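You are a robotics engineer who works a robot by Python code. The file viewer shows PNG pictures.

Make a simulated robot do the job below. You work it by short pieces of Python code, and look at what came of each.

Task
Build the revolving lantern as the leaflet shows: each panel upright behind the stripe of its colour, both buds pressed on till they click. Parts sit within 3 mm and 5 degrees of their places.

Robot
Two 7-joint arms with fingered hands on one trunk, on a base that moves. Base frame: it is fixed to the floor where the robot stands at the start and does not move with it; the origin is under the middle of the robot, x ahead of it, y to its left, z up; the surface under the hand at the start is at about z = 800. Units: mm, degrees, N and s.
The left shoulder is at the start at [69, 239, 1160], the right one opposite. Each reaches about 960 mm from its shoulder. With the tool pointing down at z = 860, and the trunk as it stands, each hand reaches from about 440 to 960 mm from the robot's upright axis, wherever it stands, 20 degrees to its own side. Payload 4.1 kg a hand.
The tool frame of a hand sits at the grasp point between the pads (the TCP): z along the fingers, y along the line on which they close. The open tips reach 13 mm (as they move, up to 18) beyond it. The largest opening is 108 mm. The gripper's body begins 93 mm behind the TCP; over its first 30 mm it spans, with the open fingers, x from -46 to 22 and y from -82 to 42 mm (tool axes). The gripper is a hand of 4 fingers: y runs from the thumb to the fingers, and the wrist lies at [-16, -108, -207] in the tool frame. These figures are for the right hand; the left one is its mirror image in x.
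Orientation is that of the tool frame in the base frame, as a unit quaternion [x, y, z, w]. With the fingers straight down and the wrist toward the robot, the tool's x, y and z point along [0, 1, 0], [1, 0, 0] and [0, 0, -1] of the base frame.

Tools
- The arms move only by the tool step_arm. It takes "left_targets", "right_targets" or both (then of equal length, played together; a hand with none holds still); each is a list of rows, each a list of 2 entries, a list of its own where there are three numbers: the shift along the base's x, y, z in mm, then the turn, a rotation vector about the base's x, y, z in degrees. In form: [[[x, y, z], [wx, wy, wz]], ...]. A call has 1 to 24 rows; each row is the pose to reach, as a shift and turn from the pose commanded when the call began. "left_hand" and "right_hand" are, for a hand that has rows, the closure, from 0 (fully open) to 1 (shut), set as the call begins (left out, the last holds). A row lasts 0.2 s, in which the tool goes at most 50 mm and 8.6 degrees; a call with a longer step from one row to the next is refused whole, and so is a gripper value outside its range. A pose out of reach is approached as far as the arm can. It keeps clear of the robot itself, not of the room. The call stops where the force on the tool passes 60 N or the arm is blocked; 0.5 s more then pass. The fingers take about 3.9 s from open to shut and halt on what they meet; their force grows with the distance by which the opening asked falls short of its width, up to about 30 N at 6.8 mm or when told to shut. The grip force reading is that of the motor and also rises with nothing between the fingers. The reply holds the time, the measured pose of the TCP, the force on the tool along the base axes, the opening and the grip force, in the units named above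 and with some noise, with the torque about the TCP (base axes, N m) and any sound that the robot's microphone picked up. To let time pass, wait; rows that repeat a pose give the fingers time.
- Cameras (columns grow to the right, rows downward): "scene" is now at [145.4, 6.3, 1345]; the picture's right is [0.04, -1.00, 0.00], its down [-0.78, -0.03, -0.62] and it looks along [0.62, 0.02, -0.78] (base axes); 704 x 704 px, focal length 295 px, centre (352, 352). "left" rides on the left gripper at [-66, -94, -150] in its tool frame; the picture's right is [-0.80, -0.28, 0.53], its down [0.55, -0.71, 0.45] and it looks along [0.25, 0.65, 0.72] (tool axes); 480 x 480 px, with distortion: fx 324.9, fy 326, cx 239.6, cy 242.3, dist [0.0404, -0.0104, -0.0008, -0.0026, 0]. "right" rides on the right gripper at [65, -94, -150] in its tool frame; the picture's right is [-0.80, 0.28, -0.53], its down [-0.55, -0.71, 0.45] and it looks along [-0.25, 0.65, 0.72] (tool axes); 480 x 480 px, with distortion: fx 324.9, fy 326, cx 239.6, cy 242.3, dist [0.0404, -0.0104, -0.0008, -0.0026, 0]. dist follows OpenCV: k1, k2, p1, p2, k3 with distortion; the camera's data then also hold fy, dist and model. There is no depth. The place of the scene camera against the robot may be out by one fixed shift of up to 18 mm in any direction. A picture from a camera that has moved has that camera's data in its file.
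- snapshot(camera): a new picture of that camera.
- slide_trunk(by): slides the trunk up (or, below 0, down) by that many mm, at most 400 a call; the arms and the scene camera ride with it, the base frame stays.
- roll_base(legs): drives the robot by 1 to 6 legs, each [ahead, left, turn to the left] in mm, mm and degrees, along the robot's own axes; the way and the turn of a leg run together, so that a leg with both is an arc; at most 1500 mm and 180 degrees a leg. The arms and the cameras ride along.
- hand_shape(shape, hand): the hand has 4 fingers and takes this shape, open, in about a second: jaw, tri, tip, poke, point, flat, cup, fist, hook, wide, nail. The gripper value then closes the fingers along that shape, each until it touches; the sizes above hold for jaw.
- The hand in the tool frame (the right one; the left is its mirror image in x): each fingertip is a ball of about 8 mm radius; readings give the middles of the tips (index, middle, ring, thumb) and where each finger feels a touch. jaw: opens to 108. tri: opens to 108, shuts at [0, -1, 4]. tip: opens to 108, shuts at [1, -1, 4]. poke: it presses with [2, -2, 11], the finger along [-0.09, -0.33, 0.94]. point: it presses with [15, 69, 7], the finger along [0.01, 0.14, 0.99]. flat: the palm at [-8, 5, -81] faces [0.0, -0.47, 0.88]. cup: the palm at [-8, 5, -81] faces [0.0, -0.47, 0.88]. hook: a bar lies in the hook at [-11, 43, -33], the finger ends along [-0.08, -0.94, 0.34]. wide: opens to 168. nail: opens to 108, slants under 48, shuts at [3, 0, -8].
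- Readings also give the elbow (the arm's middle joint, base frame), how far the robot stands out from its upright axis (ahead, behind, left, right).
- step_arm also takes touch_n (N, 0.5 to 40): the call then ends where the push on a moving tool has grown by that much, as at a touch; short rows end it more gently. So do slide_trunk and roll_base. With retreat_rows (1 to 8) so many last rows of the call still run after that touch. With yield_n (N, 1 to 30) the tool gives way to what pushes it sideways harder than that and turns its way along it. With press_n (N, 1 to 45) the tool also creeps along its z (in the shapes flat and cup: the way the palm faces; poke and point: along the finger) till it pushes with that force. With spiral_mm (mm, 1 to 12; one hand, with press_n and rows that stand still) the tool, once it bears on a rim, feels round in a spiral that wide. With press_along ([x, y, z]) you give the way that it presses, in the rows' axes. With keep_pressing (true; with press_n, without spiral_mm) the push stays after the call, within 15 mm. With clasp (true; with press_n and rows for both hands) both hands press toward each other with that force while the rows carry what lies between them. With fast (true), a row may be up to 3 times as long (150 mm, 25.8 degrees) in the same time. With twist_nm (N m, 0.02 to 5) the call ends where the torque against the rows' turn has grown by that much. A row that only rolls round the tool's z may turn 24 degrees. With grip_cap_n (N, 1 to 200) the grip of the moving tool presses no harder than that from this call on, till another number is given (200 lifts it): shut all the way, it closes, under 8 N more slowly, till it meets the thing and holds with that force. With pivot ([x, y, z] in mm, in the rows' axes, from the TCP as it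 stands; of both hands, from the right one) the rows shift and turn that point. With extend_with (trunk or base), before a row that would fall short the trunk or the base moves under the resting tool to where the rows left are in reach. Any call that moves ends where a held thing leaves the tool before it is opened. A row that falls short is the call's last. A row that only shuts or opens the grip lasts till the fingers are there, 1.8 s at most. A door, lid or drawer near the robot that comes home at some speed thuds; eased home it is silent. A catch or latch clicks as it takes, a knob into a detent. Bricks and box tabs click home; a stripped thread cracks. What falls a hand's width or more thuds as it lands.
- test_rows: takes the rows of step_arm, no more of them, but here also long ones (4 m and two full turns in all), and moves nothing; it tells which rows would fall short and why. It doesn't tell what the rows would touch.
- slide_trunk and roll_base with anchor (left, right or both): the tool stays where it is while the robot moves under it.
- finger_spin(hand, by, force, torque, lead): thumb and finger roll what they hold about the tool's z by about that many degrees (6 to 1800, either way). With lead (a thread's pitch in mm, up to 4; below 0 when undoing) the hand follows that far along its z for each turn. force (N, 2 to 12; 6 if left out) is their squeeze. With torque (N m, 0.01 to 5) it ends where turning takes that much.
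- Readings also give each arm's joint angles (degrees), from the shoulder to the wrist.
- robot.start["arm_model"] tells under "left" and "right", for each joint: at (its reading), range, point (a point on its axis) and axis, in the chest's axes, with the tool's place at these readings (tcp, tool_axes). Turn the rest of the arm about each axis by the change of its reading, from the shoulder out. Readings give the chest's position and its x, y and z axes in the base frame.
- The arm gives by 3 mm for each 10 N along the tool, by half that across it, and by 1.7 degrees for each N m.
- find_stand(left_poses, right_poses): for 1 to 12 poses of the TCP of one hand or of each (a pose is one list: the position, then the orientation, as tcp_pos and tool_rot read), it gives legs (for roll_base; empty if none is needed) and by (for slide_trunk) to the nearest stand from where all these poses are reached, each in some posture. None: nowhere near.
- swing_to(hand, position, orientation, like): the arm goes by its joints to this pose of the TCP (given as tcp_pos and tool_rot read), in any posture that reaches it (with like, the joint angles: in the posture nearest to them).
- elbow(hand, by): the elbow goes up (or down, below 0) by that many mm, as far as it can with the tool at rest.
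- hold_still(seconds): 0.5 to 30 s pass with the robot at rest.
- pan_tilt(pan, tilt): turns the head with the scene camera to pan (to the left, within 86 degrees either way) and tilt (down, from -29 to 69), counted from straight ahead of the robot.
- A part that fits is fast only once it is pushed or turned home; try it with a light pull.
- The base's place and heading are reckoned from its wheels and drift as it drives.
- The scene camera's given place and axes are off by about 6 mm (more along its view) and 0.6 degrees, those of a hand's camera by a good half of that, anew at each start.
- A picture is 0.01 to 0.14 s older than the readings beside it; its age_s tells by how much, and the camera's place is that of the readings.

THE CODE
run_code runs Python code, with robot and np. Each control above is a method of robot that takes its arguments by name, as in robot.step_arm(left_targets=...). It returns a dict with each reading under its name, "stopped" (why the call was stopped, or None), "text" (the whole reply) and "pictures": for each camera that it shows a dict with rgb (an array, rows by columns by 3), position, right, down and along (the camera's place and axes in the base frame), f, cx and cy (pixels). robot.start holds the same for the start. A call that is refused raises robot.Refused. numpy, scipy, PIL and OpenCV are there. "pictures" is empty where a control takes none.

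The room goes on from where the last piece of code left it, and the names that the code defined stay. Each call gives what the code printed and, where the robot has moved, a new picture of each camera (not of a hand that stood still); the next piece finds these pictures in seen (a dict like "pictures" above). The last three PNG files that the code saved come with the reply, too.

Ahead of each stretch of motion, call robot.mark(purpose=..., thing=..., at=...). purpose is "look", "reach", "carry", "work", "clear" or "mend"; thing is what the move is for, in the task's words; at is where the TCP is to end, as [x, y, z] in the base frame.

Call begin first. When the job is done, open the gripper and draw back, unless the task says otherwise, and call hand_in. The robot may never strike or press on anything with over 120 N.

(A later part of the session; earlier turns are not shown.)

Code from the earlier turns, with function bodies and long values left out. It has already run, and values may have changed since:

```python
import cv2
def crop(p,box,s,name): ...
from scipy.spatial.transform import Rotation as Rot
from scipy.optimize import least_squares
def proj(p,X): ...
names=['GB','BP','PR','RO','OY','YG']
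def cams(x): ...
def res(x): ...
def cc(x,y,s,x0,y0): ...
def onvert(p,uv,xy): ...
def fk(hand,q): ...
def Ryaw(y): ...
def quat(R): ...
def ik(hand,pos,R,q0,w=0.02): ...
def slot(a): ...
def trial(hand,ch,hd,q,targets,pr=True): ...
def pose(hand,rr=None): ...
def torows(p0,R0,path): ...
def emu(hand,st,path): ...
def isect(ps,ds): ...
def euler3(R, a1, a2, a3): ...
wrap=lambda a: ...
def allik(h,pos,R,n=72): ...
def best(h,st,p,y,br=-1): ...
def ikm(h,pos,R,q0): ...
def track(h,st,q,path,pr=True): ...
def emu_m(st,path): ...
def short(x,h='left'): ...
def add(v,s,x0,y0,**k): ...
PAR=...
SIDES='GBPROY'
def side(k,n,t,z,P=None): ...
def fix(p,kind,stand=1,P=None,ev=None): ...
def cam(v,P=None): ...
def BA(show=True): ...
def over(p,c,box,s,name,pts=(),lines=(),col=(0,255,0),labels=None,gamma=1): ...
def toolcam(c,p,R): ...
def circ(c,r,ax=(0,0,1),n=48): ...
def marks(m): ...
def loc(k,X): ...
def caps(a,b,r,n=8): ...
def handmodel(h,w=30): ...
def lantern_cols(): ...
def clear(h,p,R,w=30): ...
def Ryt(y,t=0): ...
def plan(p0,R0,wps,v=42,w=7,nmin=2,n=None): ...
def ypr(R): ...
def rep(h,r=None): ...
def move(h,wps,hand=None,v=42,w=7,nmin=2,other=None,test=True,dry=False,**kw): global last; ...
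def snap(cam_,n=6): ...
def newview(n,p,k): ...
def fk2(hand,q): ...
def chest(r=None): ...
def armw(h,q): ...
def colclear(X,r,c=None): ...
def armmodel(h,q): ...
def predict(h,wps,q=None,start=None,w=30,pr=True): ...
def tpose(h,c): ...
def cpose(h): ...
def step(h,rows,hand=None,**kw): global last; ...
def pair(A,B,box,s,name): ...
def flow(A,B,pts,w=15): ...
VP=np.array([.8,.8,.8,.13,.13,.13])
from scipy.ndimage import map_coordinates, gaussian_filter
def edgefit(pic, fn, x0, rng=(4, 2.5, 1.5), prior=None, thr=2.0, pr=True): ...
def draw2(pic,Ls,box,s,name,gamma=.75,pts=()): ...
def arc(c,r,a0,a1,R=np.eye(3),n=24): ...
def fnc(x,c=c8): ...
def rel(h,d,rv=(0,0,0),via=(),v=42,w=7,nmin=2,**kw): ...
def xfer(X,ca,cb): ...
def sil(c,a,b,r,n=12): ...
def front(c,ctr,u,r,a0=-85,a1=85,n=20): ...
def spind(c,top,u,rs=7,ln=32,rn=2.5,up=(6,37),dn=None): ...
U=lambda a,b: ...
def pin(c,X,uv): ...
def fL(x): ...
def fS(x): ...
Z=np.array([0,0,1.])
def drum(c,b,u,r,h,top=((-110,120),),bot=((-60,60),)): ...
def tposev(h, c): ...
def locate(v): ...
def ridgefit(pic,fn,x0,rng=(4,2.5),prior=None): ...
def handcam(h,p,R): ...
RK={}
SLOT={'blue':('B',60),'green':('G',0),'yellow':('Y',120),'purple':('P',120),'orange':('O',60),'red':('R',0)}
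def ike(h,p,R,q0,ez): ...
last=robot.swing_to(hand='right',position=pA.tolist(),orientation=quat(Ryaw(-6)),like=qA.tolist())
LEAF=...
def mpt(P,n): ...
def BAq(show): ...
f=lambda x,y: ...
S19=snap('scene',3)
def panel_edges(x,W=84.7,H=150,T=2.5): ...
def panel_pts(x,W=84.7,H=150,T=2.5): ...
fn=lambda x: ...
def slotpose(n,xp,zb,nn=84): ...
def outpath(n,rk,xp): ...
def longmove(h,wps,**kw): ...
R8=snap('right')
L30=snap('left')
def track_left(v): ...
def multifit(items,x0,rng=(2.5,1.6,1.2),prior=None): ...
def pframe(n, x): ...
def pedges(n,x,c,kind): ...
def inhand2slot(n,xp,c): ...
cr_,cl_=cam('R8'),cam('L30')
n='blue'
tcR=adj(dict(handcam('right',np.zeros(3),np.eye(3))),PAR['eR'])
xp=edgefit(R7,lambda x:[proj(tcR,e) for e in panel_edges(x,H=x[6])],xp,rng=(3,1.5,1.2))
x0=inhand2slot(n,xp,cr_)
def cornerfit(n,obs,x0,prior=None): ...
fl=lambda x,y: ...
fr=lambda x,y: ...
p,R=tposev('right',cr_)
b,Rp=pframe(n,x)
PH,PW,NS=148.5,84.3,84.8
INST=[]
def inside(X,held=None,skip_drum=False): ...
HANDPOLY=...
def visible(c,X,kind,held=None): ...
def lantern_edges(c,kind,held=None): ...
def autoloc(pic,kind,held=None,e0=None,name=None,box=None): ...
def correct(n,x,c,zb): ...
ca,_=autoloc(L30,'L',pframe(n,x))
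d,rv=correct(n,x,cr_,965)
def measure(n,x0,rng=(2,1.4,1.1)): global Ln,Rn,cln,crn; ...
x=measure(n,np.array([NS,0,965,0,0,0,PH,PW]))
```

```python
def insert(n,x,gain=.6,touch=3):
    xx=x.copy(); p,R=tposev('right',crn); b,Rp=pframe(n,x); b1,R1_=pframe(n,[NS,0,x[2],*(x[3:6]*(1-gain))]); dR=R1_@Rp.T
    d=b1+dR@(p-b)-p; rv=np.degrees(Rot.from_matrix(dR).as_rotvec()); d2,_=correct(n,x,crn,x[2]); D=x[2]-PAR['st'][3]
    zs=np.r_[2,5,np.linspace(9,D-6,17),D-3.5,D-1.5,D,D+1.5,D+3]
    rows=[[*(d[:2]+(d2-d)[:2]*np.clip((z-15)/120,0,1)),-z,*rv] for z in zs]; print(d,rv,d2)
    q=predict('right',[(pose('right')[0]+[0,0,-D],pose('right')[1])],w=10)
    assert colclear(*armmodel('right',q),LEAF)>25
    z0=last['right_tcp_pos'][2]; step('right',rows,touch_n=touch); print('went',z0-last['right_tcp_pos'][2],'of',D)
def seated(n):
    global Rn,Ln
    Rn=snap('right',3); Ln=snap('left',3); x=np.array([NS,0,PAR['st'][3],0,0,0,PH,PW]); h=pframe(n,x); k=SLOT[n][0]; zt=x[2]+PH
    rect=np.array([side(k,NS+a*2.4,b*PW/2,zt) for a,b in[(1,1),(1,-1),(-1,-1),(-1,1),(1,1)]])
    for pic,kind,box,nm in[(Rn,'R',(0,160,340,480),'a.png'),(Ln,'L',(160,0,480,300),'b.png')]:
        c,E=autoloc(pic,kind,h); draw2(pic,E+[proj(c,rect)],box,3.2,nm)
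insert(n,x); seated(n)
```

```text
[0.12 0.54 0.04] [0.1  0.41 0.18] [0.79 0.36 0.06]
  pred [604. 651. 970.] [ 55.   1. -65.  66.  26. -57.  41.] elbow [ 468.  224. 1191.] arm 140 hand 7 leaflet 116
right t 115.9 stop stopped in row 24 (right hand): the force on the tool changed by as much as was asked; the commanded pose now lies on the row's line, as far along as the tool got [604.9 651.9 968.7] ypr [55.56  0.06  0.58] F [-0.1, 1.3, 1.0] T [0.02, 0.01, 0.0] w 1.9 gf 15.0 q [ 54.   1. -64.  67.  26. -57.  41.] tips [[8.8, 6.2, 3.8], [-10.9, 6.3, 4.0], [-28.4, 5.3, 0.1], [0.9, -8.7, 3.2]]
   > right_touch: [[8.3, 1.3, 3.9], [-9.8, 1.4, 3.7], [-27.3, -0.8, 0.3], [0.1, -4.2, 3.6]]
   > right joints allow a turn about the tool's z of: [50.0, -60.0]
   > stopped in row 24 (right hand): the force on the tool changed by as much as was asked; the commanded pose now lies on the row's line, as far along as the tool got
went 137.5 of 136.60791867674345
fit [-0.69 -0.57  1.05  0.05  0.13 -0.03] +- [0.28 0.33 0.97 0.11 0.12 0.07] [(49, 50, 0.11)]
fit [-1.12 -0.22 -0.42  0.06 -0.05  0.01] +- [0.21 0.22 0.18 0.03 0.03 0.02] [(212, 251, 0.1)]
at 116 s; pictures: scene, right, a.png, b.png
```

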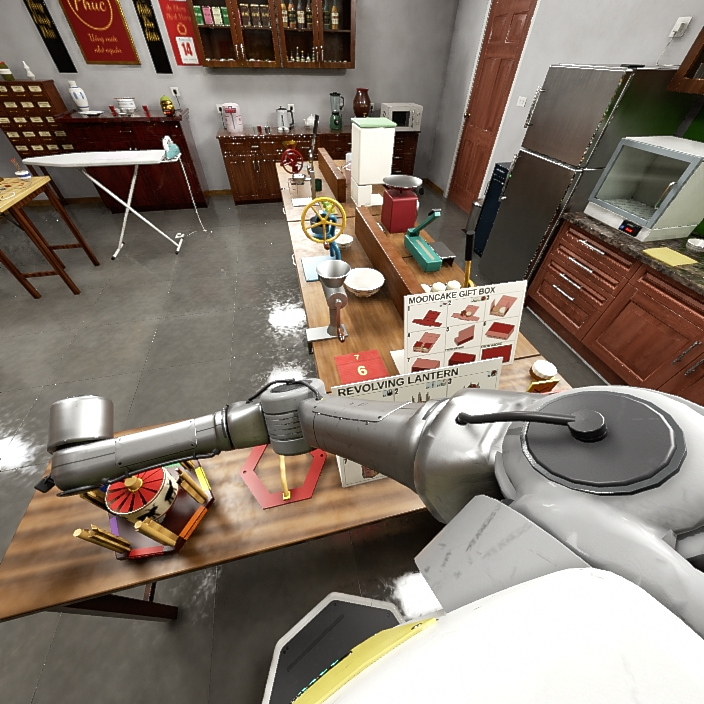

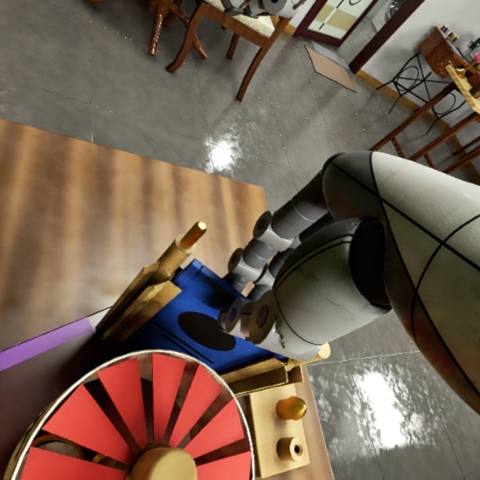

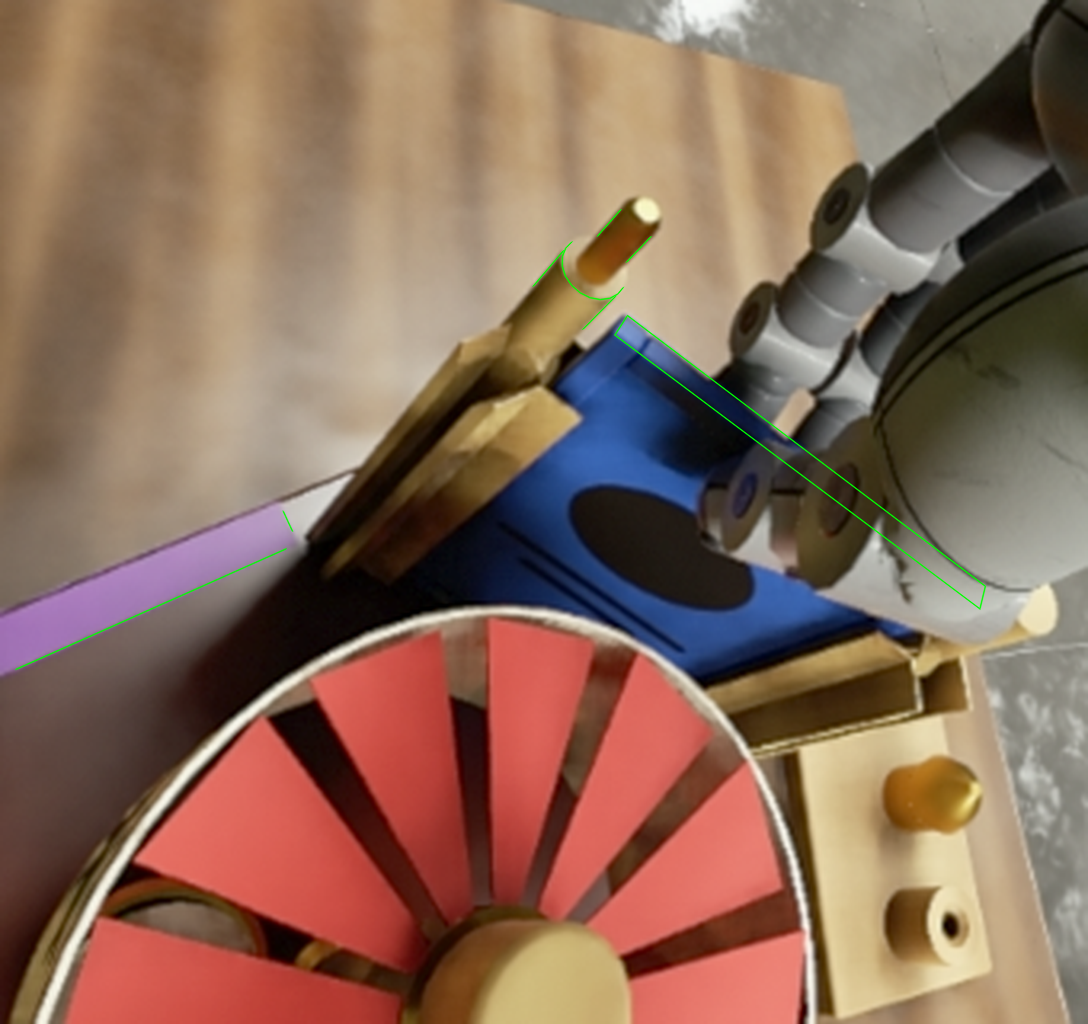

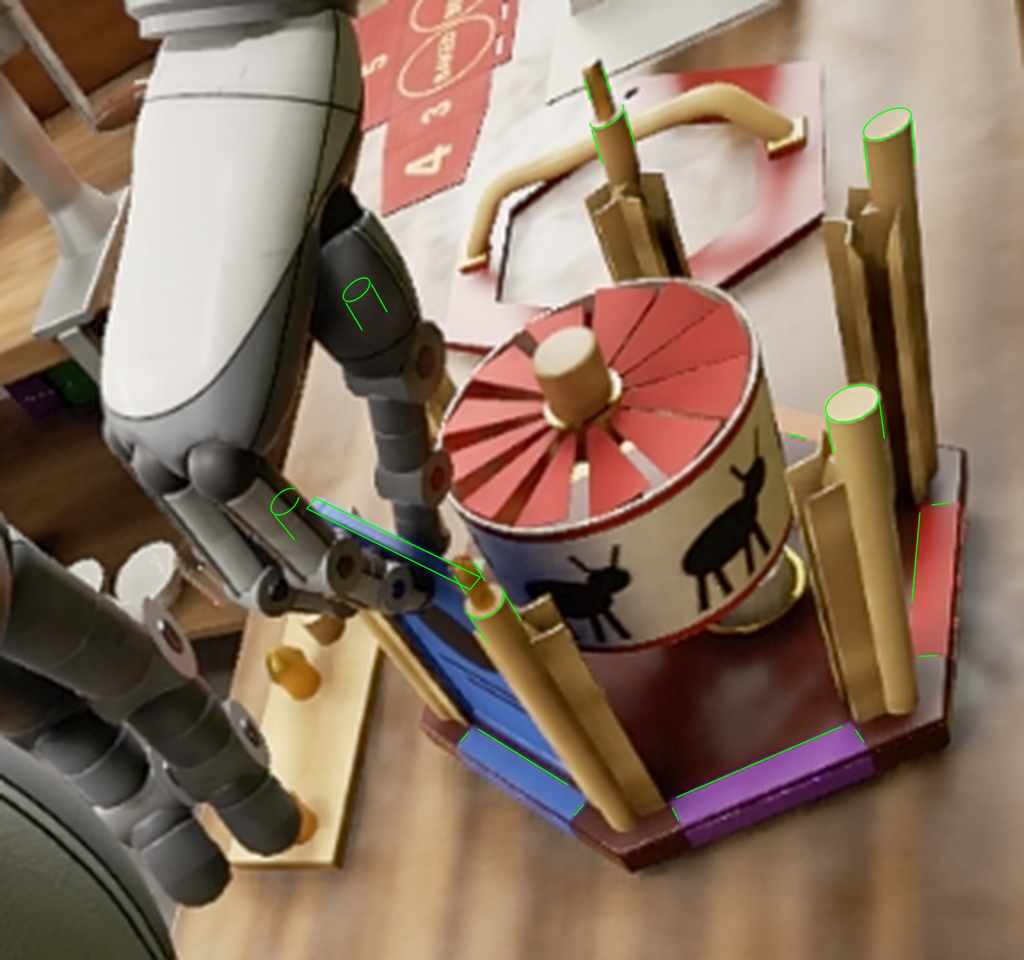

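```python
GY=-2.6
def backpath(n):
    p,R=pose('right'); y0=ypr(R)[0]; f=lambda a:Ryaw(y0+(GY-y0)*a); g=RK[n]+Ryaw(GY)@[4,0,0]
    return [(p+[0,0,45],R),(np.array([(3*p[0]+740)/4,p[1]-70,1100]),f(.06)),(np.array([715,230,1150]),f(.35)),(np.array([700,-130,1160]),f(.68)),(np.array([(g[0]+620)/2,-395,1120]),f(.95)),(g+[0,0,62],f(1)),(g+[0,0,30],f(1))]
def rackfit(n):
    global Rn,crn
    Rn=snap('right'); crn=fix(Rn,'R'); zt,W,py=PAR['pan']
    def fn(x):
        Rp=Ryaw(py+x[2]); b=np.array([x[0],x[1],zt]); w=PW/2
        return [proj(crn,np.linspace(a,b_,m)@Rp.T+b) for a,b_,m in[([w-1,2.4,0],[w-34,2.4,0],14),([w-1,-2.4,0],[w-34,-2.4,0],14),([w,2.4,2],[w,2.4,50],14),([w,1.5,0],[w,-1.5,0],4)]]
    im=gaussian_filter(Rn['rgb'].astype(float),(.6,.6,0)); gm=np.sqrt(sum((g**2).sum(2) for g in np.gradient(im,axis=(0,1)))); best_=(-1,None)
    for dx in np.arange(-5,5.1,.5):
        for dy in np.arange(-5,5.1,.5):
            x=[RK[n][0]+dx,RK[n][1]+dy,0]; u=np.concatenate(fn(x))-.5; sc=np.sqrt(map_coordinates(gm,[u[:,1],u[:,0]],order=1)).mean()
            if sc>best_[0]: best_=(sc,x)
    x=multifit([(Rn,fn)],best_[1],rng=(1.5,1.1),prior=lambda x:[x[2]/1]); print('moved by',x[:2]-RK[n][:2])
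    draw2(Rn,fn(x),(60,220,340,480),3.5,'a.png'); return np.array([x[0],x[1],zt])
def goback(done,n):
    global gp
    robot.mark(purpose="clear",thing=done+" panel",at=(pose('right')[0]+[0,0,45]).round().tolist())
    P_=backpath(n); q=None; predict('right',P_,w=14)
    step('right',[[0,0,0]],hand=0.87); INST.append(SLOT[done][0])
    assert last['right_gripper_width']>11
    robot.mark(purpose="reach",thing=n+" panel",at=(RK[n]+[0,4,-7]).round().tolist())
    longmove('right',P_); print(last['right_elbow']); gp=rackfit(n)
predict('right',backpath('green'),w=14); print(robot.test_rows(right_targets=torows(*pose('right'),backpath('green')))['text'])
```

```text
pred [ 605.  652. 1014.] [ 57.   3. -62.  71.  28. -62.  41.] elbow [ 480.  221. 1204.] arm 150 hand 15 leaflet 116
  pred [ 639.  582. 1100.] [ 58.  14. -56.  89.  32. -75.  42.] elbow [ 522.  162. 1224.] arm 190 hand 35 leaflet 95
  pred [ 715.  230. 1150.] [ 35.  53. -34. 122.  43. -80.  42.] elbow [ 492. -134. 1241.] arm 262 hand 113 leaflet 78
  pred [ 700. -130. 1160.] [-19.  79.  14. 119.  63. -58.  29.] elbow [ 289. -319. 1344.] arm 449 hand 330 leaflet 120
  pred [ 540. -395. 1120.] [-51.  59.  48. 107.  75. -55.   1.] elbow [ 101. -320. 1320.] arm 692 hand 642 leaflet 221
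  pred [ 461. -437. 1026.] [-52.  49.  43. 101.  75. -48. -12.] elbow [  50. -292. 1281.] arm 712 hand 841 leaflet 234
  pred [ 461. -437.  994.] [-49.  48.  40.  99.  74. -46. -14.] elbow [  55. -287. 1264.] arm 707 hand 855 leaflet 224
every row is in reach
right fingertips at the last pose, as now bent (base frame): [[467.0, -428.0, 990.0], [466.0, -448.0, 990.0], [464.0, -465.0, 994.0], [451.0, -435.0, 991.0]]
at 116 s; pictures: scene
```

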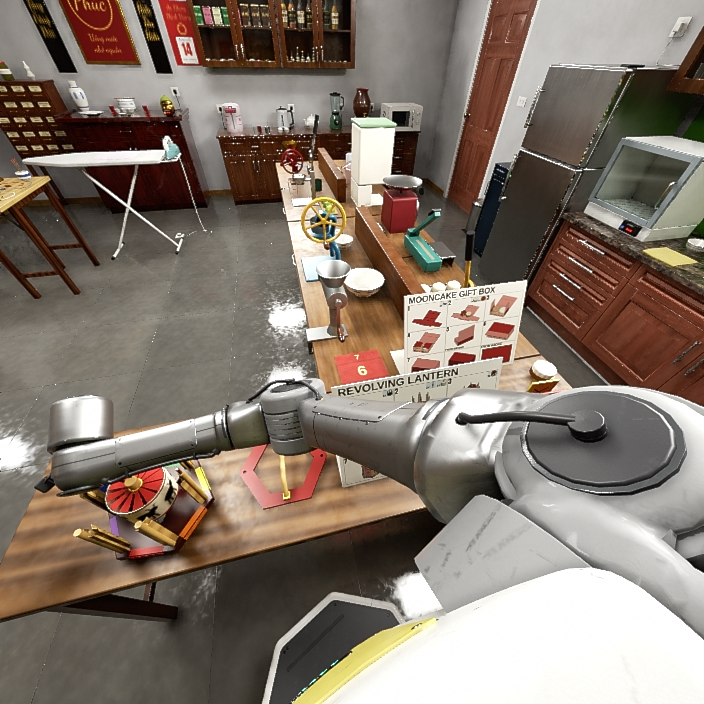

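```python
def backpath(n):
    p,R=pose('right'); y0=ypr(R)[0]; f=lambda a:Ryaw(y0+(GY-y0)*a); g=RK[n]+Ryaw(GY)@[4,0,0]
    return [(p+[0,0,72],R),(np.array([(3*p[0]+740)/4,p[1]-70,1120]),f(.06)),(np.array([715,230,1155]),f(.35)),(np.array([700,-130,1160]),f(.68)),(np.array([(g[0]+620)/2,-395,1125]),f(.95)),(g+[0,0,70],f(1)),(g+[0,0,30],f(1))]
goback('blue','green')
Ln=snap('left',3); crop(Ln,(200,0,480,290),3.5,'b.png')
```

```text
pred [ 605.  652. 1041.] [ 58.   4. -61.  74.  30. -65.  41.] elbow [ 488.  221. 1214.] arm 153 hand 15 leaflet 116
  pred [ 639.  582. 1120.] [ 59.  14. -55.  90.  33. -77.  43.] elbow [ 527.  164. 1233.] arm 208 hand 57 leaflet 101
  pred [ 715.  230. 1155.] [ 36.  53. -33. 122.  44. -81.  42.] elbow [ 493. -132. 1240.] arm 276 hand 132 leaflet 81
  pred [ 700. -130. 1160.] [-18.  77.  15. 119.  62. -60.  28.] elbow [ 289. -317. 1334.] arm 453 hand 333 leaflet 119
  pred [ 540. -395. 1125.] [-49.  58.  49. 108.  75. -58.   0.] elbow [ 102. -319. 1313.] arm 690 hand 642 leaflet 224
  pred [ 461. -437. 1034.] [-51.  48.  45. 102.  75. -51. -12.] elbow [  49. -290. 1276.] arm 711 hand 843 leaflet 239
  pred [ 461. -437.  994.] [-48.  46.  41.  99.  73. -48. -14.] elbow [  56. -283. 1255.] arm 705 hand 855 leaflet 224
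right t 117.8 stop None [604.8 653.1 969.4] ypr [55.56  0.06  0.58] F [-0.3, 0.6, 0.8] T [0.0, -0.01, -0.01] w 15.6 gf 0.1 q [ 54.   1. -64.  67.  26. -57.  41.] tips [[9.0, 15.2, 3.5], [-9.8, 14.5, 4.4], [-27.3, 15.3, -0.6], [-0.1, -15.5, 2.8]]
   > left_mean force: [-0.14, -0.05, 0.01]
   > right_mean force: [-0.1, 0.22, 0.59]
   > right joints allow a turn about the tool's z of: [50.0, -60.0]
v 64
right t 123.5 stop None [ 460.  -439.8  993.2] ypr [-2.11 -0.41 -0.07] F [0.3, 0.0, 0.2] T [0.01, 0.0, 0.01] w 13.7 gf 0.1 q [-47.  45.  43.  99.  73. -50. -16.] tips [[9.0, 15.2, 3.5], [-9.8, 14.5, 4.4], [-27.3, 15.3, -0.6], [-0.6, -15.9, 4.8]]
   > right joints allow a turn about the tool's z of: [240.0, -160.0]
[53.6, -278.4, 1245.4]
fit [ 462.47 -441.85    0.2 ] +- [0.11 0.06 0.24] [(46, 46, 0.09)]
moved by [ 1.84 -0.57]
at 124 s; pictures: scene, right, a.png, b.png
```

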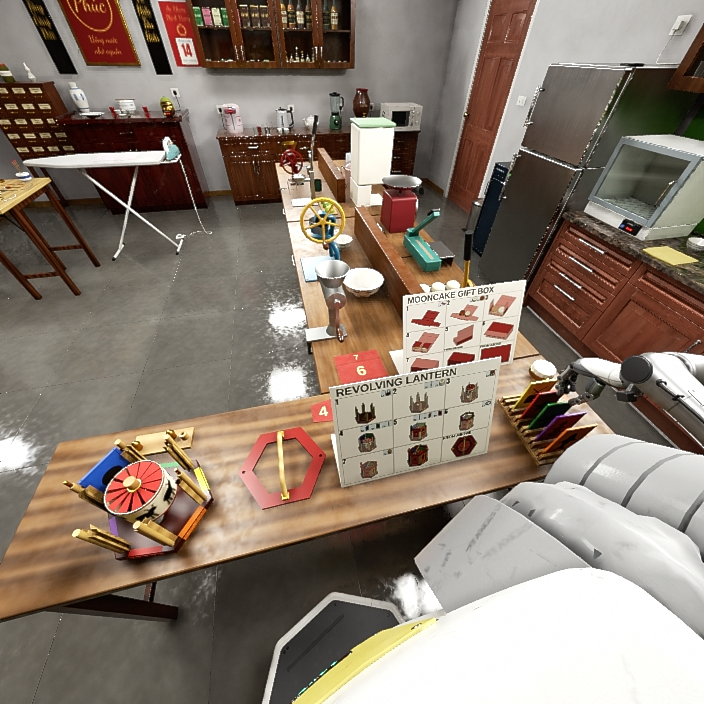

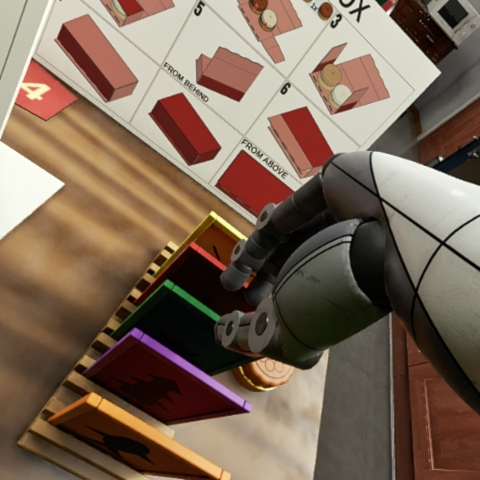

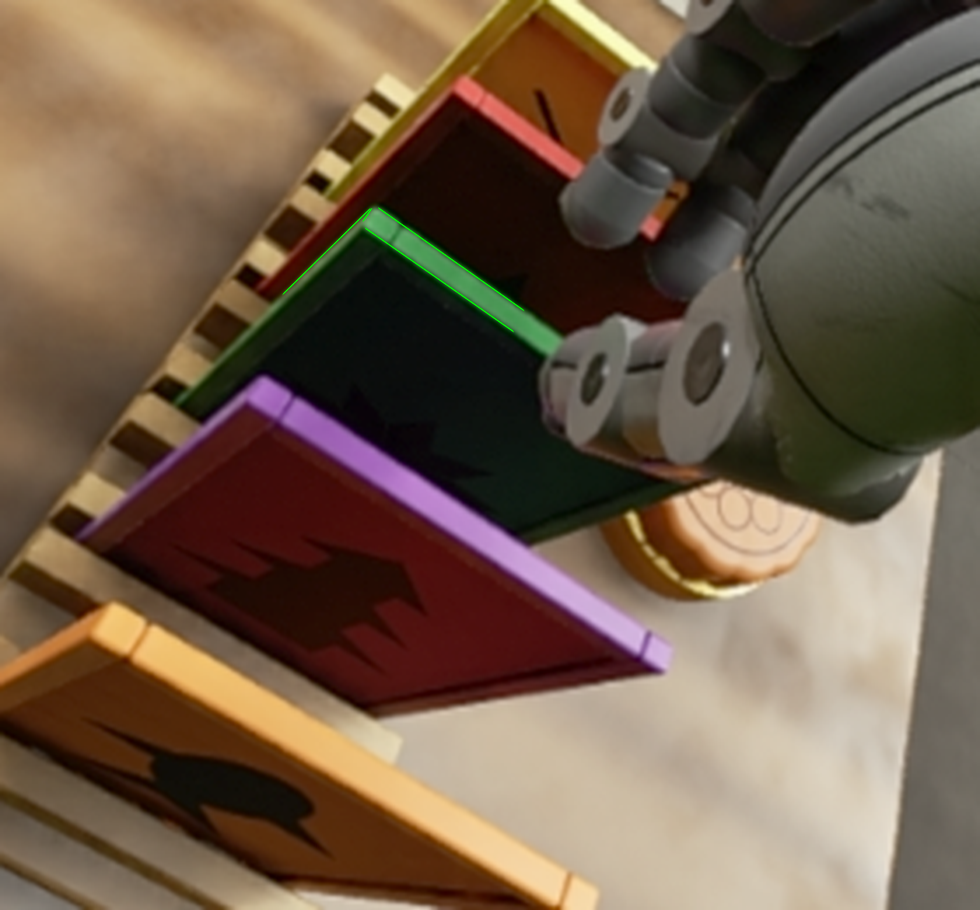

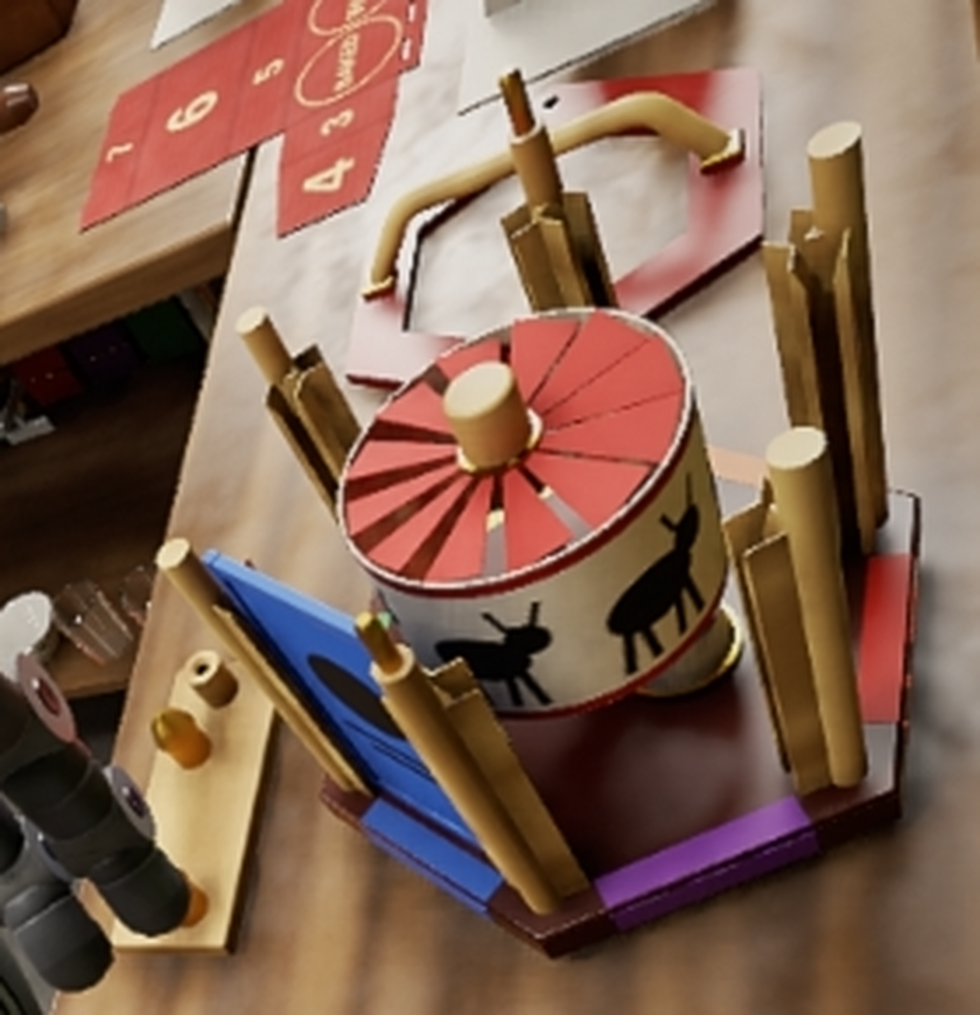

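```python
def pick(n):
    global xp,Rn
    p,R=tposev('right',crn); Rg=Ryaw(GY); d=gp+Rg@[4,0.3,7.3]-p; rv=np.degrees(Rot.from_matrix(Rg@R.T).as_rotvec())*.6; print(d,rv); assert np.linalg.norm(d[:2])<8
    rel('right',d,rv,via=[([d[0],d[1],-14],rv)],v=13)
    g=rackfit(n); p,R=tposev('right',crn); l=R.T@(g-p); print('top edge in tool',l); assert abs(l[1])<2.5 and abs(l[0]+4)<3
    step('right',[[0,0,0]],hand=1.0,grip_cap_n=15)
    assert 'right_touch' in last
    robot.mark(purpose="carry",thing=n+" panel",at=side(SLOT[n][0],NS,0,969).round().tolist())
    step('right',[[0,0,z] for z in (3,8,15,24,38,60,92,125,150,162)])
    inhand()
def inhand():
    global xp,Rn
    Rn=snap('right'); fn=lambda x:[proj(tcR,e) for e in panel_edges(x,W=PW,H=PH,T=2.4)[:5]]
    im=gaussian_filter(Rn['rgb'].astype(float),(1,1,0)); gm=np.sqrt(sum((g**2).sum(2) for g in np.gradient(im,axis=(0,1)))); best_=(-1,None); rs=np.random.RandomState(0)
    for i in range(3000):
        x=np.array([-4.3,0,-6.6,0.2,-.2,5])+rs.randn(6)*[1,.6,.4,1.2,.8,1]; u=np.concatenate(fn(x))-.5; sc=map_coordinates(gm,[u[:,1],u[:,0]],order=1).mean()
        if sc>best_[0]: best_=(sc,x)
    x=multifit([(Rn,fn)],best_[1],rng=(2,1.4,1.1),prior=lambda x:[(x[2]+6.5)/.5,x[1]/.4]); xp=np.r_[x,PH]
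    draw2(Rn,fn(x),(100,240,300,400),5,'a.png',gamma=.6); crop(snap('scene',3),(480,260,680,475),5,'b.png')
pick('green')
def slotpose(n,xp,zb,nn=84.8):
    k,y=SLOT[n]; Rs=Ryaw(y+PAR['c'][2]); Rp=Rot.from_rotvec(np.radians(xp[3:6])).as_matrix(); Rt=Rs@Rp.T
    return side(k,nn,0,zb+PH)-Rt@xp[:3],Rt
def checkout(n):
    P_=outpath(n,RK[n],xp); P_=P_+[(P_[-1][0]-[0,0,160],P_[-1][1])]; predict('right',P_,w=10); print(robot.test_rows(right_targets=torows(*pose('right'),P_))['text'])
checkout('green')
```

```text
[  1.97   2.09 -36.54] [ 0.05  0.23 -0.21]
right t 125.0 stop None [ 462.6 -434.7  964.6] ypr [-2.67 -0.9  -0.38] F [-0.5, -0.6, 15.9] T [-0.15, -0.47, -0.04] w 13.8 gf 0.0 q [-44.  44.  40.  96.  71. -48. -17.] tips [[9.0, 15.2, 3.5], [-9.9, 12.9, 3.1], [-27.3, 15.3, -0.6], [-0.6, -15.9, 4.8]]
   > right_touch: [-, [-8.9, 29.8, 0.7], -, -]
   > right joints allow a turn about the tool's z of: [230.0, -160.0]
fit [ 462.63 -442.07    0.13] +- [0.11 0.05 0.23] [(44, 46, 0.09)]
moved by [ 2.01 -0.79]
top edge in tool [-6.44 -0.46  2.01]
right t 126.5 stop None [ 463.  -434.6  964.4] ypr [-2.51 -0.91 -0.71] F [1.0, -1.4, 15.6] T [-0.17, -0.35, 0.1] w 1.4 gf 15.0 q [-44.  44.  40.  96.  70. -48. -17.] tips [[9.0, 7.5, 4.5], [-9.8, 6.7, 3.0], [-26.8, 5.4, 0.7], [1.1, -9.2, 3.6]]
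   > left_mean force: [-0.06, -0.15, -0.19]
   > right_mean force: [0.1, -0.22, 15.03]
   > right_touch: [[9.4, 2.4, 4.2], [-9.2, 24.6, 0.8], [-27.7, 0.2, 1.1], [1.2, -3.2, 4.4]]
   > right joints allow a turn about the tool's z of: [230.0, -160.0]
right t 129.0 stop None [ 462.4 -436.5 1119. ] ypr [-2.68  0.08 -0.08] F [-0.2, 0.4, -0.3] T [-0.04, -0.03, 0.0] w 0.9 gf 14.8 q [-49.  47.  58. 108.  75. -66.  -9.] tips [[9.0, 7.5, 4.5], [-9.6, 6.7, 2.1], [-27.2, 4.3, -0.1], [0.7, -7.6, 3.6]]
   > right_touch: [[9.1, 2.8, 3.7], [-9.4, 0.7, 2.6], [-27.3, -1.1, -0.1], [-0.1, -4.1, 3.1]]
   > right joints allow a turn about the tool's z of: [100.0, -170.0]
fit [-6.91 -0.2  -1.1  -0.57 -0.72  7.58] +- [0.16 0.24 0.44 0.05 0.1  0.16] [(86, 90, 0.21)]
  pred [ 625. -385. 1158.] [-34.  64.  44. 102.  68. -67.   7.] elbow [ 188. -326. 1291.] arm 699 hand 833 leaflet 248
  pred [ 712. -150. 1175.] [-10.  72.  14. 120.  50. -75.  45.] elbow [ 306. -307. 1294.] arm 678 hand 635 leaflet 220
  pred [ 722.  150. 1178.] [  34.   53.  -30.  126.   32. -103.   72.] elbow [ 488. -144. 1239.] arm 468 hand 399 leaflet 115
  pred [ 691.  403. 1182.] [  56.   25.  -50.  106.   24. -113.   84.] elbow [ 546.   87. 1240.] arm 341 hand 221 leaflet 92
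  pred [ 638.  577. 1173.] [  68.    4.  -56.   81.   23. -109.   91.] elbow [ 509.  240. 1272.] arm 263 hand 183 leaflet 103
  pred [ 638.  577. 1131.] [  65.    3.  -59.   80.   21. -105.   92.] elbow [ 502.  234. 1252.] arm 241 hand 142 leaflet 147
  pred [638. 577. 971.] [ 56.  -0. -70.  65.  16. -87.  97.] elbow [ 464.  229. 1196.] arm 144 hand 11 leaflet 123
every row is in reach
right fingertips at the last pose, as now bent (base frame): [[646.0, 586.0, 968.0], [644.0, 567.0, 968.0], [640.0, 551.0, 971.0], [629.0, 579.0, 969.0]]
at 129 s; pictures: scene, right, a.png, b.png
```

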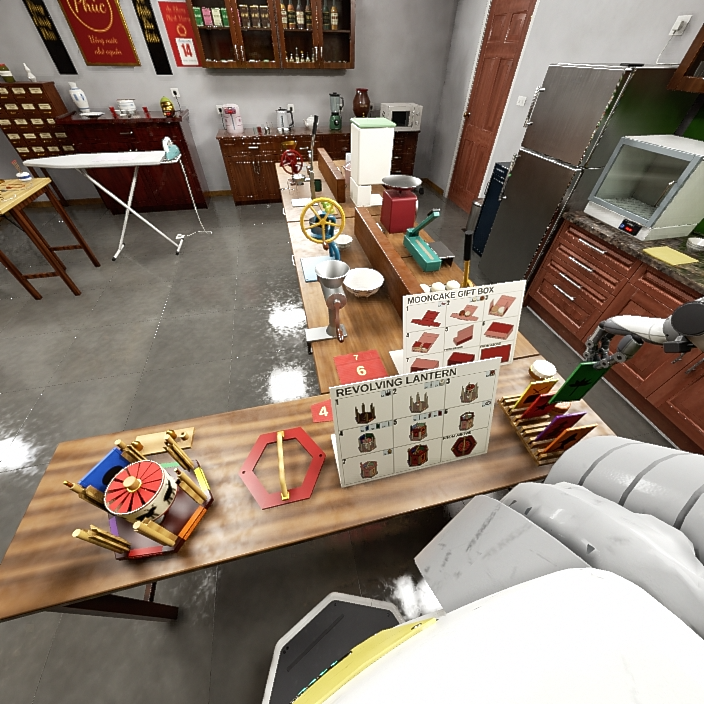

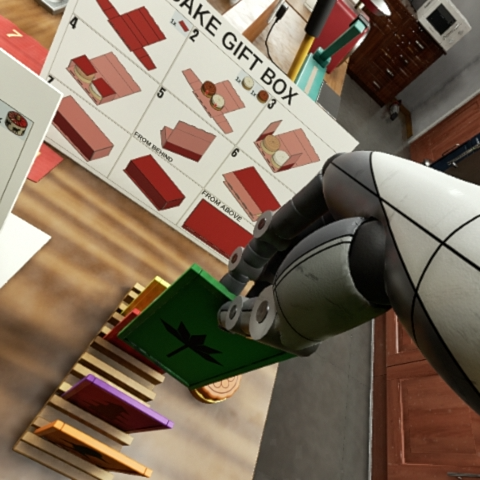

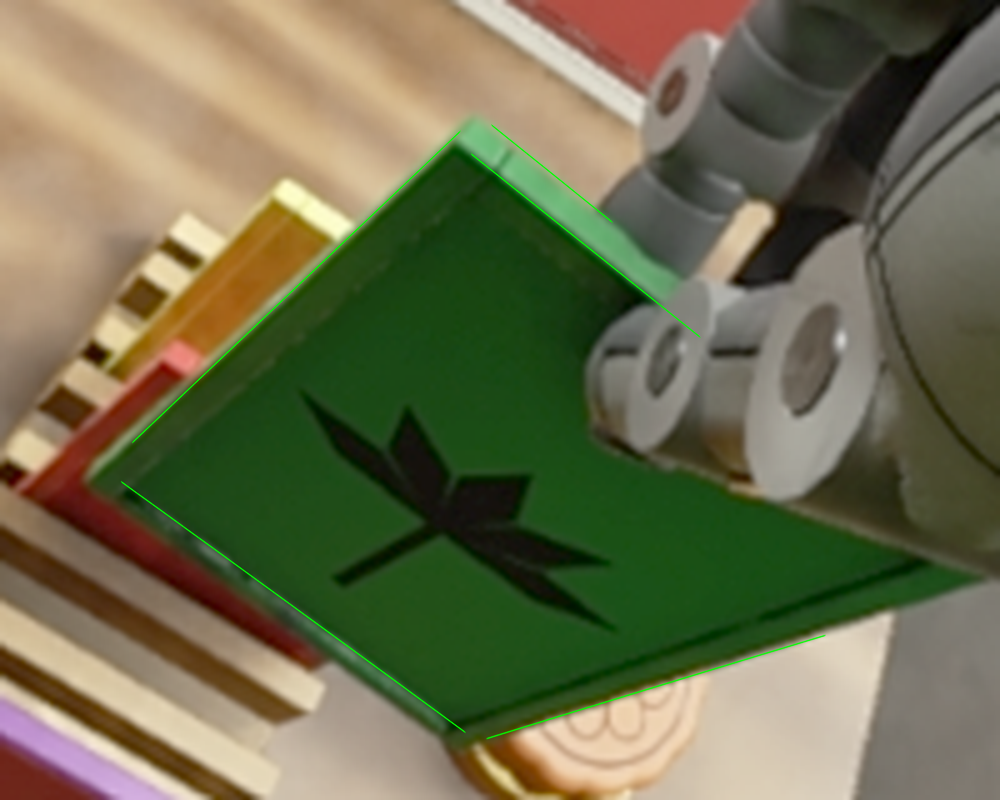

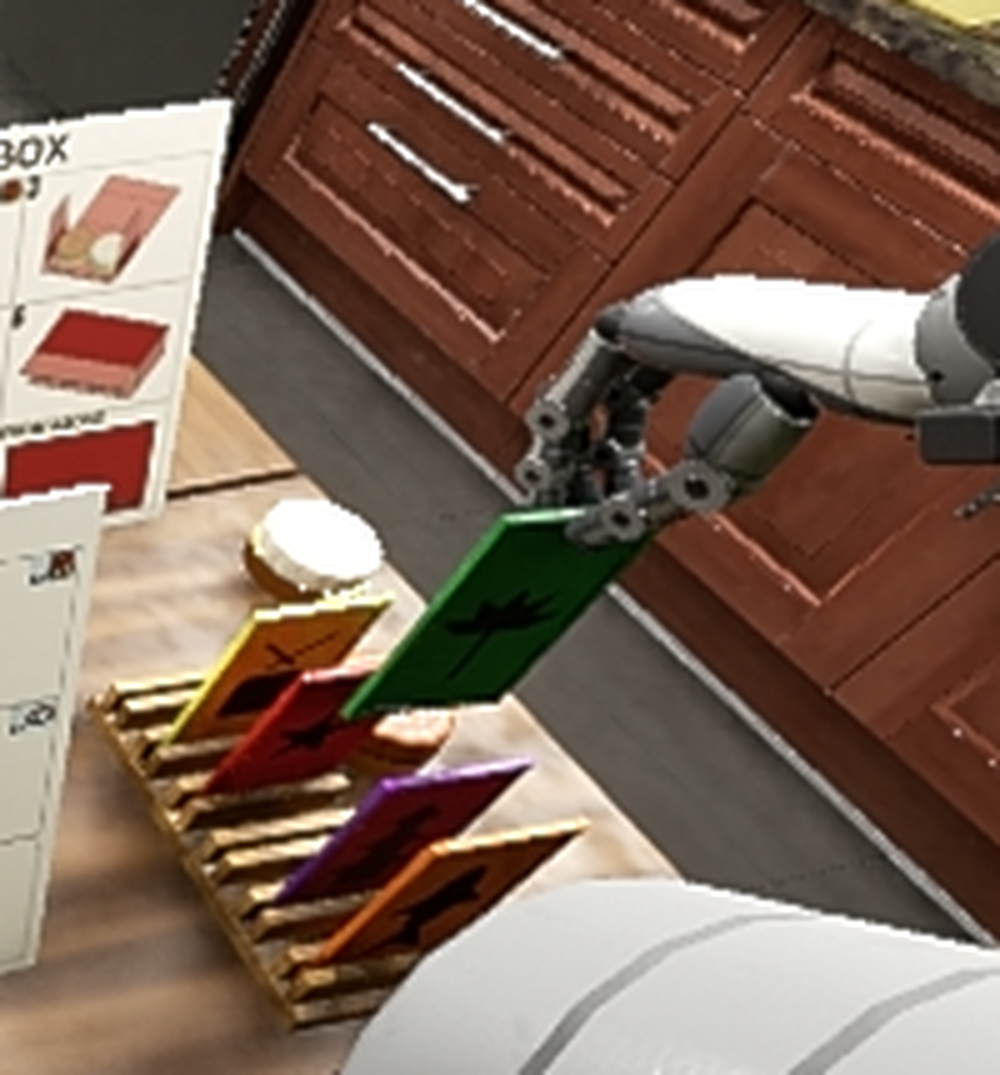

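```python
uv=np.array([cc(476,116,5,100,240),cc(88,481,5,100,240),cc(456,750,5,100,240)])
def pp(x):
    Rp=Rot.from_rotvec(np.radians(x[3:6])).as_matrix(); w=PW/2; return np.array([[w,2.4,0],[w,-2.4,PH],[-w,-2.4,PH]])@Rp.T+x[:3]
s_=least_squares(lambda x:np.r_[(proj(tcR,pp(x))-uv).ravel(),(x[:3]-[-6.4,0,0])/[1,.4,2],(x[3:]-[0,0,6])/3],[-6,0,0,0,0,6.]); print(s_.x,s_.fun[:6])
fn=lambda x:[proj(tcR,e) for e in panel_edges(x,W=PW,H=PH,T=2.4)[:5]]
x=multifit([(Rn,fn)],s_.x,rng=(1.3,1.1,1),prior=lambda x:[x[1]/.4]); xp=np.r_[x,PH]
draw2(Rn,fn(x),(100,240,300,400),5,'a.png',gamma=.6)
S20=snap('scene',3); print(flow(S19,S20,[(499,402),(531,383),(557,380),(540,394),(557,417),(586,413)],7))
```

```text
[-6.82 -0.    0.08  0.56  0.09  7.44] [-0.19 -0.08 -0.34 -0.21  0.37  0.11]
fit [-7.97  1.78  2.18  1.2   0.09  7.31] +- [0.13 0.23 0.42 0.05 0.07 0.15] [(87, 90, 0.19)]
[[   0.13    0.29]
 [  35.06   -3.56]
 [ -46.85  -36.18]
 [   0.8     1.81]
 [-183.14   25.32]
 [  -0.55    0.  ]]
at 129 s; pictures: a.png
```

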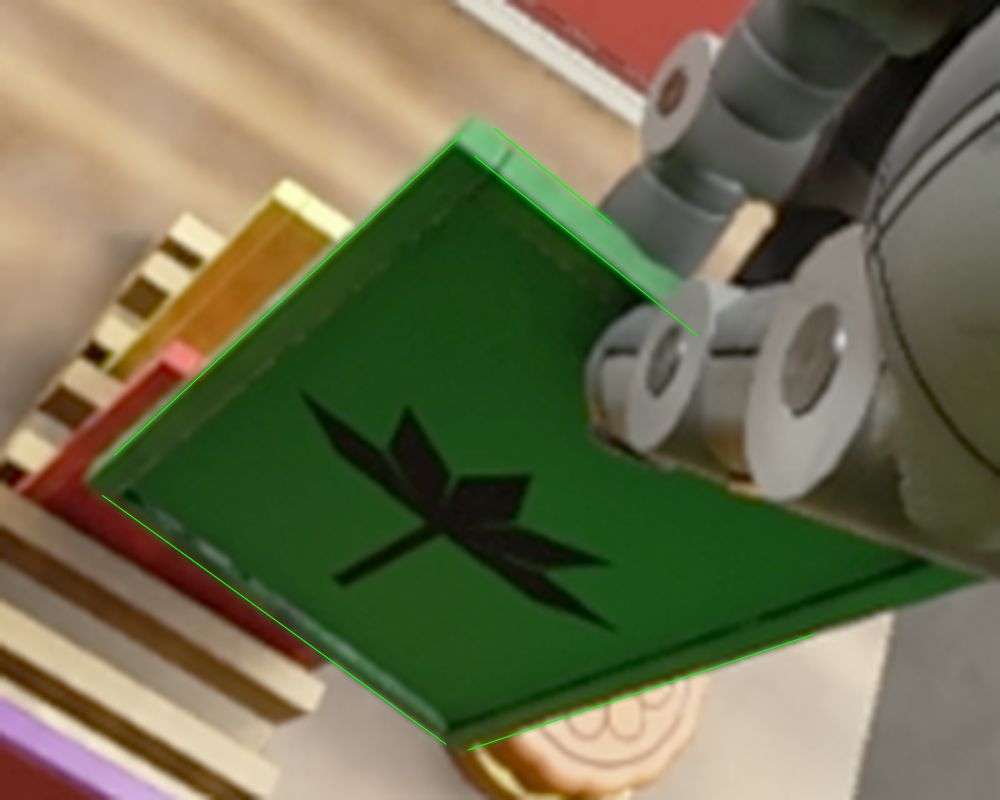

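```python
xp=np.r_[s_.x,PH]; n='green'; Rprev=Rn
longmove('right',outpath(n,RK[n],xp)); print(last['right_elbow'])
def measure(n,zfree=1.5):
    global Rn,Ln,crn,cln
    Rn=snap('right'); Ln=snap('left'); x0=inhand2slot(n,xp,fix(Rn,'R')); x0[7]=PW; h=pframe(n,x0); crn,Er=autoloc(Rn,'R',h); cln,El=autoloc(Ln,'L',h)
    x0=inhand2slot(n,xp,crn); x0[7]=PW; print('guess',x0)
    pr=lambda x:[(x[6]-PH)/.1,(x[7]-PW)/.05]
    # slide along the right camera's line of sight to the best match in the left view
    im=gaussian_filter(Ln['rgb'].astype(float),(.8,.8,0)); gm=np.sqrt(sum((g**2).sum(2) for g in np.gradient(im,axis=(0,1)))); b,Rp=pframe(n,x0); v=b-crn['position']; v/=np.linalg.norm(v); sc=[]
    for s in np.arange(-5,5.1,.5):
        x=x0.copy(); x[:3]=loc(SLOT[n][0],b+s*v); u=np.concatenate(pedges(n,x,cln,'L'))-.5; sc.append((map_coordinates(gm,[u[:,1],u[:,0]],order=1).mean()*np.exp(-s*s/100),s,x))
    _,s,x=max(sc,key=lambda a:a[0]); print('slide',s)
    x=multifit([(Rn,lambda x:pedges(n,x,crn,'R')),(Ln,lambda x:pedges(n,x,cln,'L'))],x,rng=(1.8,1.4,1.1),prior=pr)
    draw2(Rn,pedges(n,x,crn,'R')+Er,(0,200,320,480),3.4,'a.png'); draw2(Ln,pedges(n,x,cln,'L')+El,(160,0,480,280),3.6,'b.png')
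    p,R=tposev('right',crn); b,Rp=pframe(n,x); xh=np.r_[R.T@(b-Rp@[0,0,x[6]]-p),np.degrees(Rot.from_matrix(R.T@Rp).as_rotvec()),x[6]]; print('in hand',xh)
    return x,xh
x,xh=measure(n); print('slip',flow(Rprev,Rn,[(188,344),(168,356),(200,272)],11))
```

```text
v 55
right t 135.0 stop None [ 639.1  576.7 1132.5] ypr [-1.78 -0.57  0.09] F [0.1, -0.2, -0.6] T [-0.02, 0.02, 0.0] w 0.6 gf 15.2 q [ 77.  12. -76.  86.  40. -99. 108.] tips [[9.0, 7.5, 4.5], [-9.6, 6.7, 2.1], [-27.2, 4.3, -0.1], [0.7, -7.6, 3.6]]
   > right_touch: [[10.4, 2.1, 4.3], [-9.6, 1.1, 3.0], [-27.3, -1.2, 0.4], [0.0, -3.0, 2.3]]
   > right joints allow a turn about the tool's z of: [60.0, -150.0]
[544.1, 217.7, 1331.8]
fit [-0.59  0.61 -0.34  0.09  0.11  0.02] +- [0.46 0.33 0.48 0.06 0.07 0.07] [(59, 61, 0.19)]
fit [ 0.58 -1.6   0.91 -0.   -0.03  0.06] +- [0.21 0.23 0.17 0.03 0.03 0.02] [(218, 233, 0.11)]
guess [ 85.53   1.66 982.01  -0.13   0.17  -0.11 148.5   84.3 ]
slide -1.5
fit [ 86.54   1.01 982.57  -0.43   0.11  -1.18 148.48  84.23] +- [0.09 0.11 0.16 0.04 0.06 0.09 0.1  0.09] [(73, 74, 0.1), (65, 66, 0.1)]
in hand [ -7.35   0.18  -0.45   0.27   0.02   6.37 148.48]
slip [[  1.08  -0.96]
 [  2.54 -24.66]
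 [ -0.69   1.62]]
at 135 s; pictures: scene, right, a.png, b.png
```

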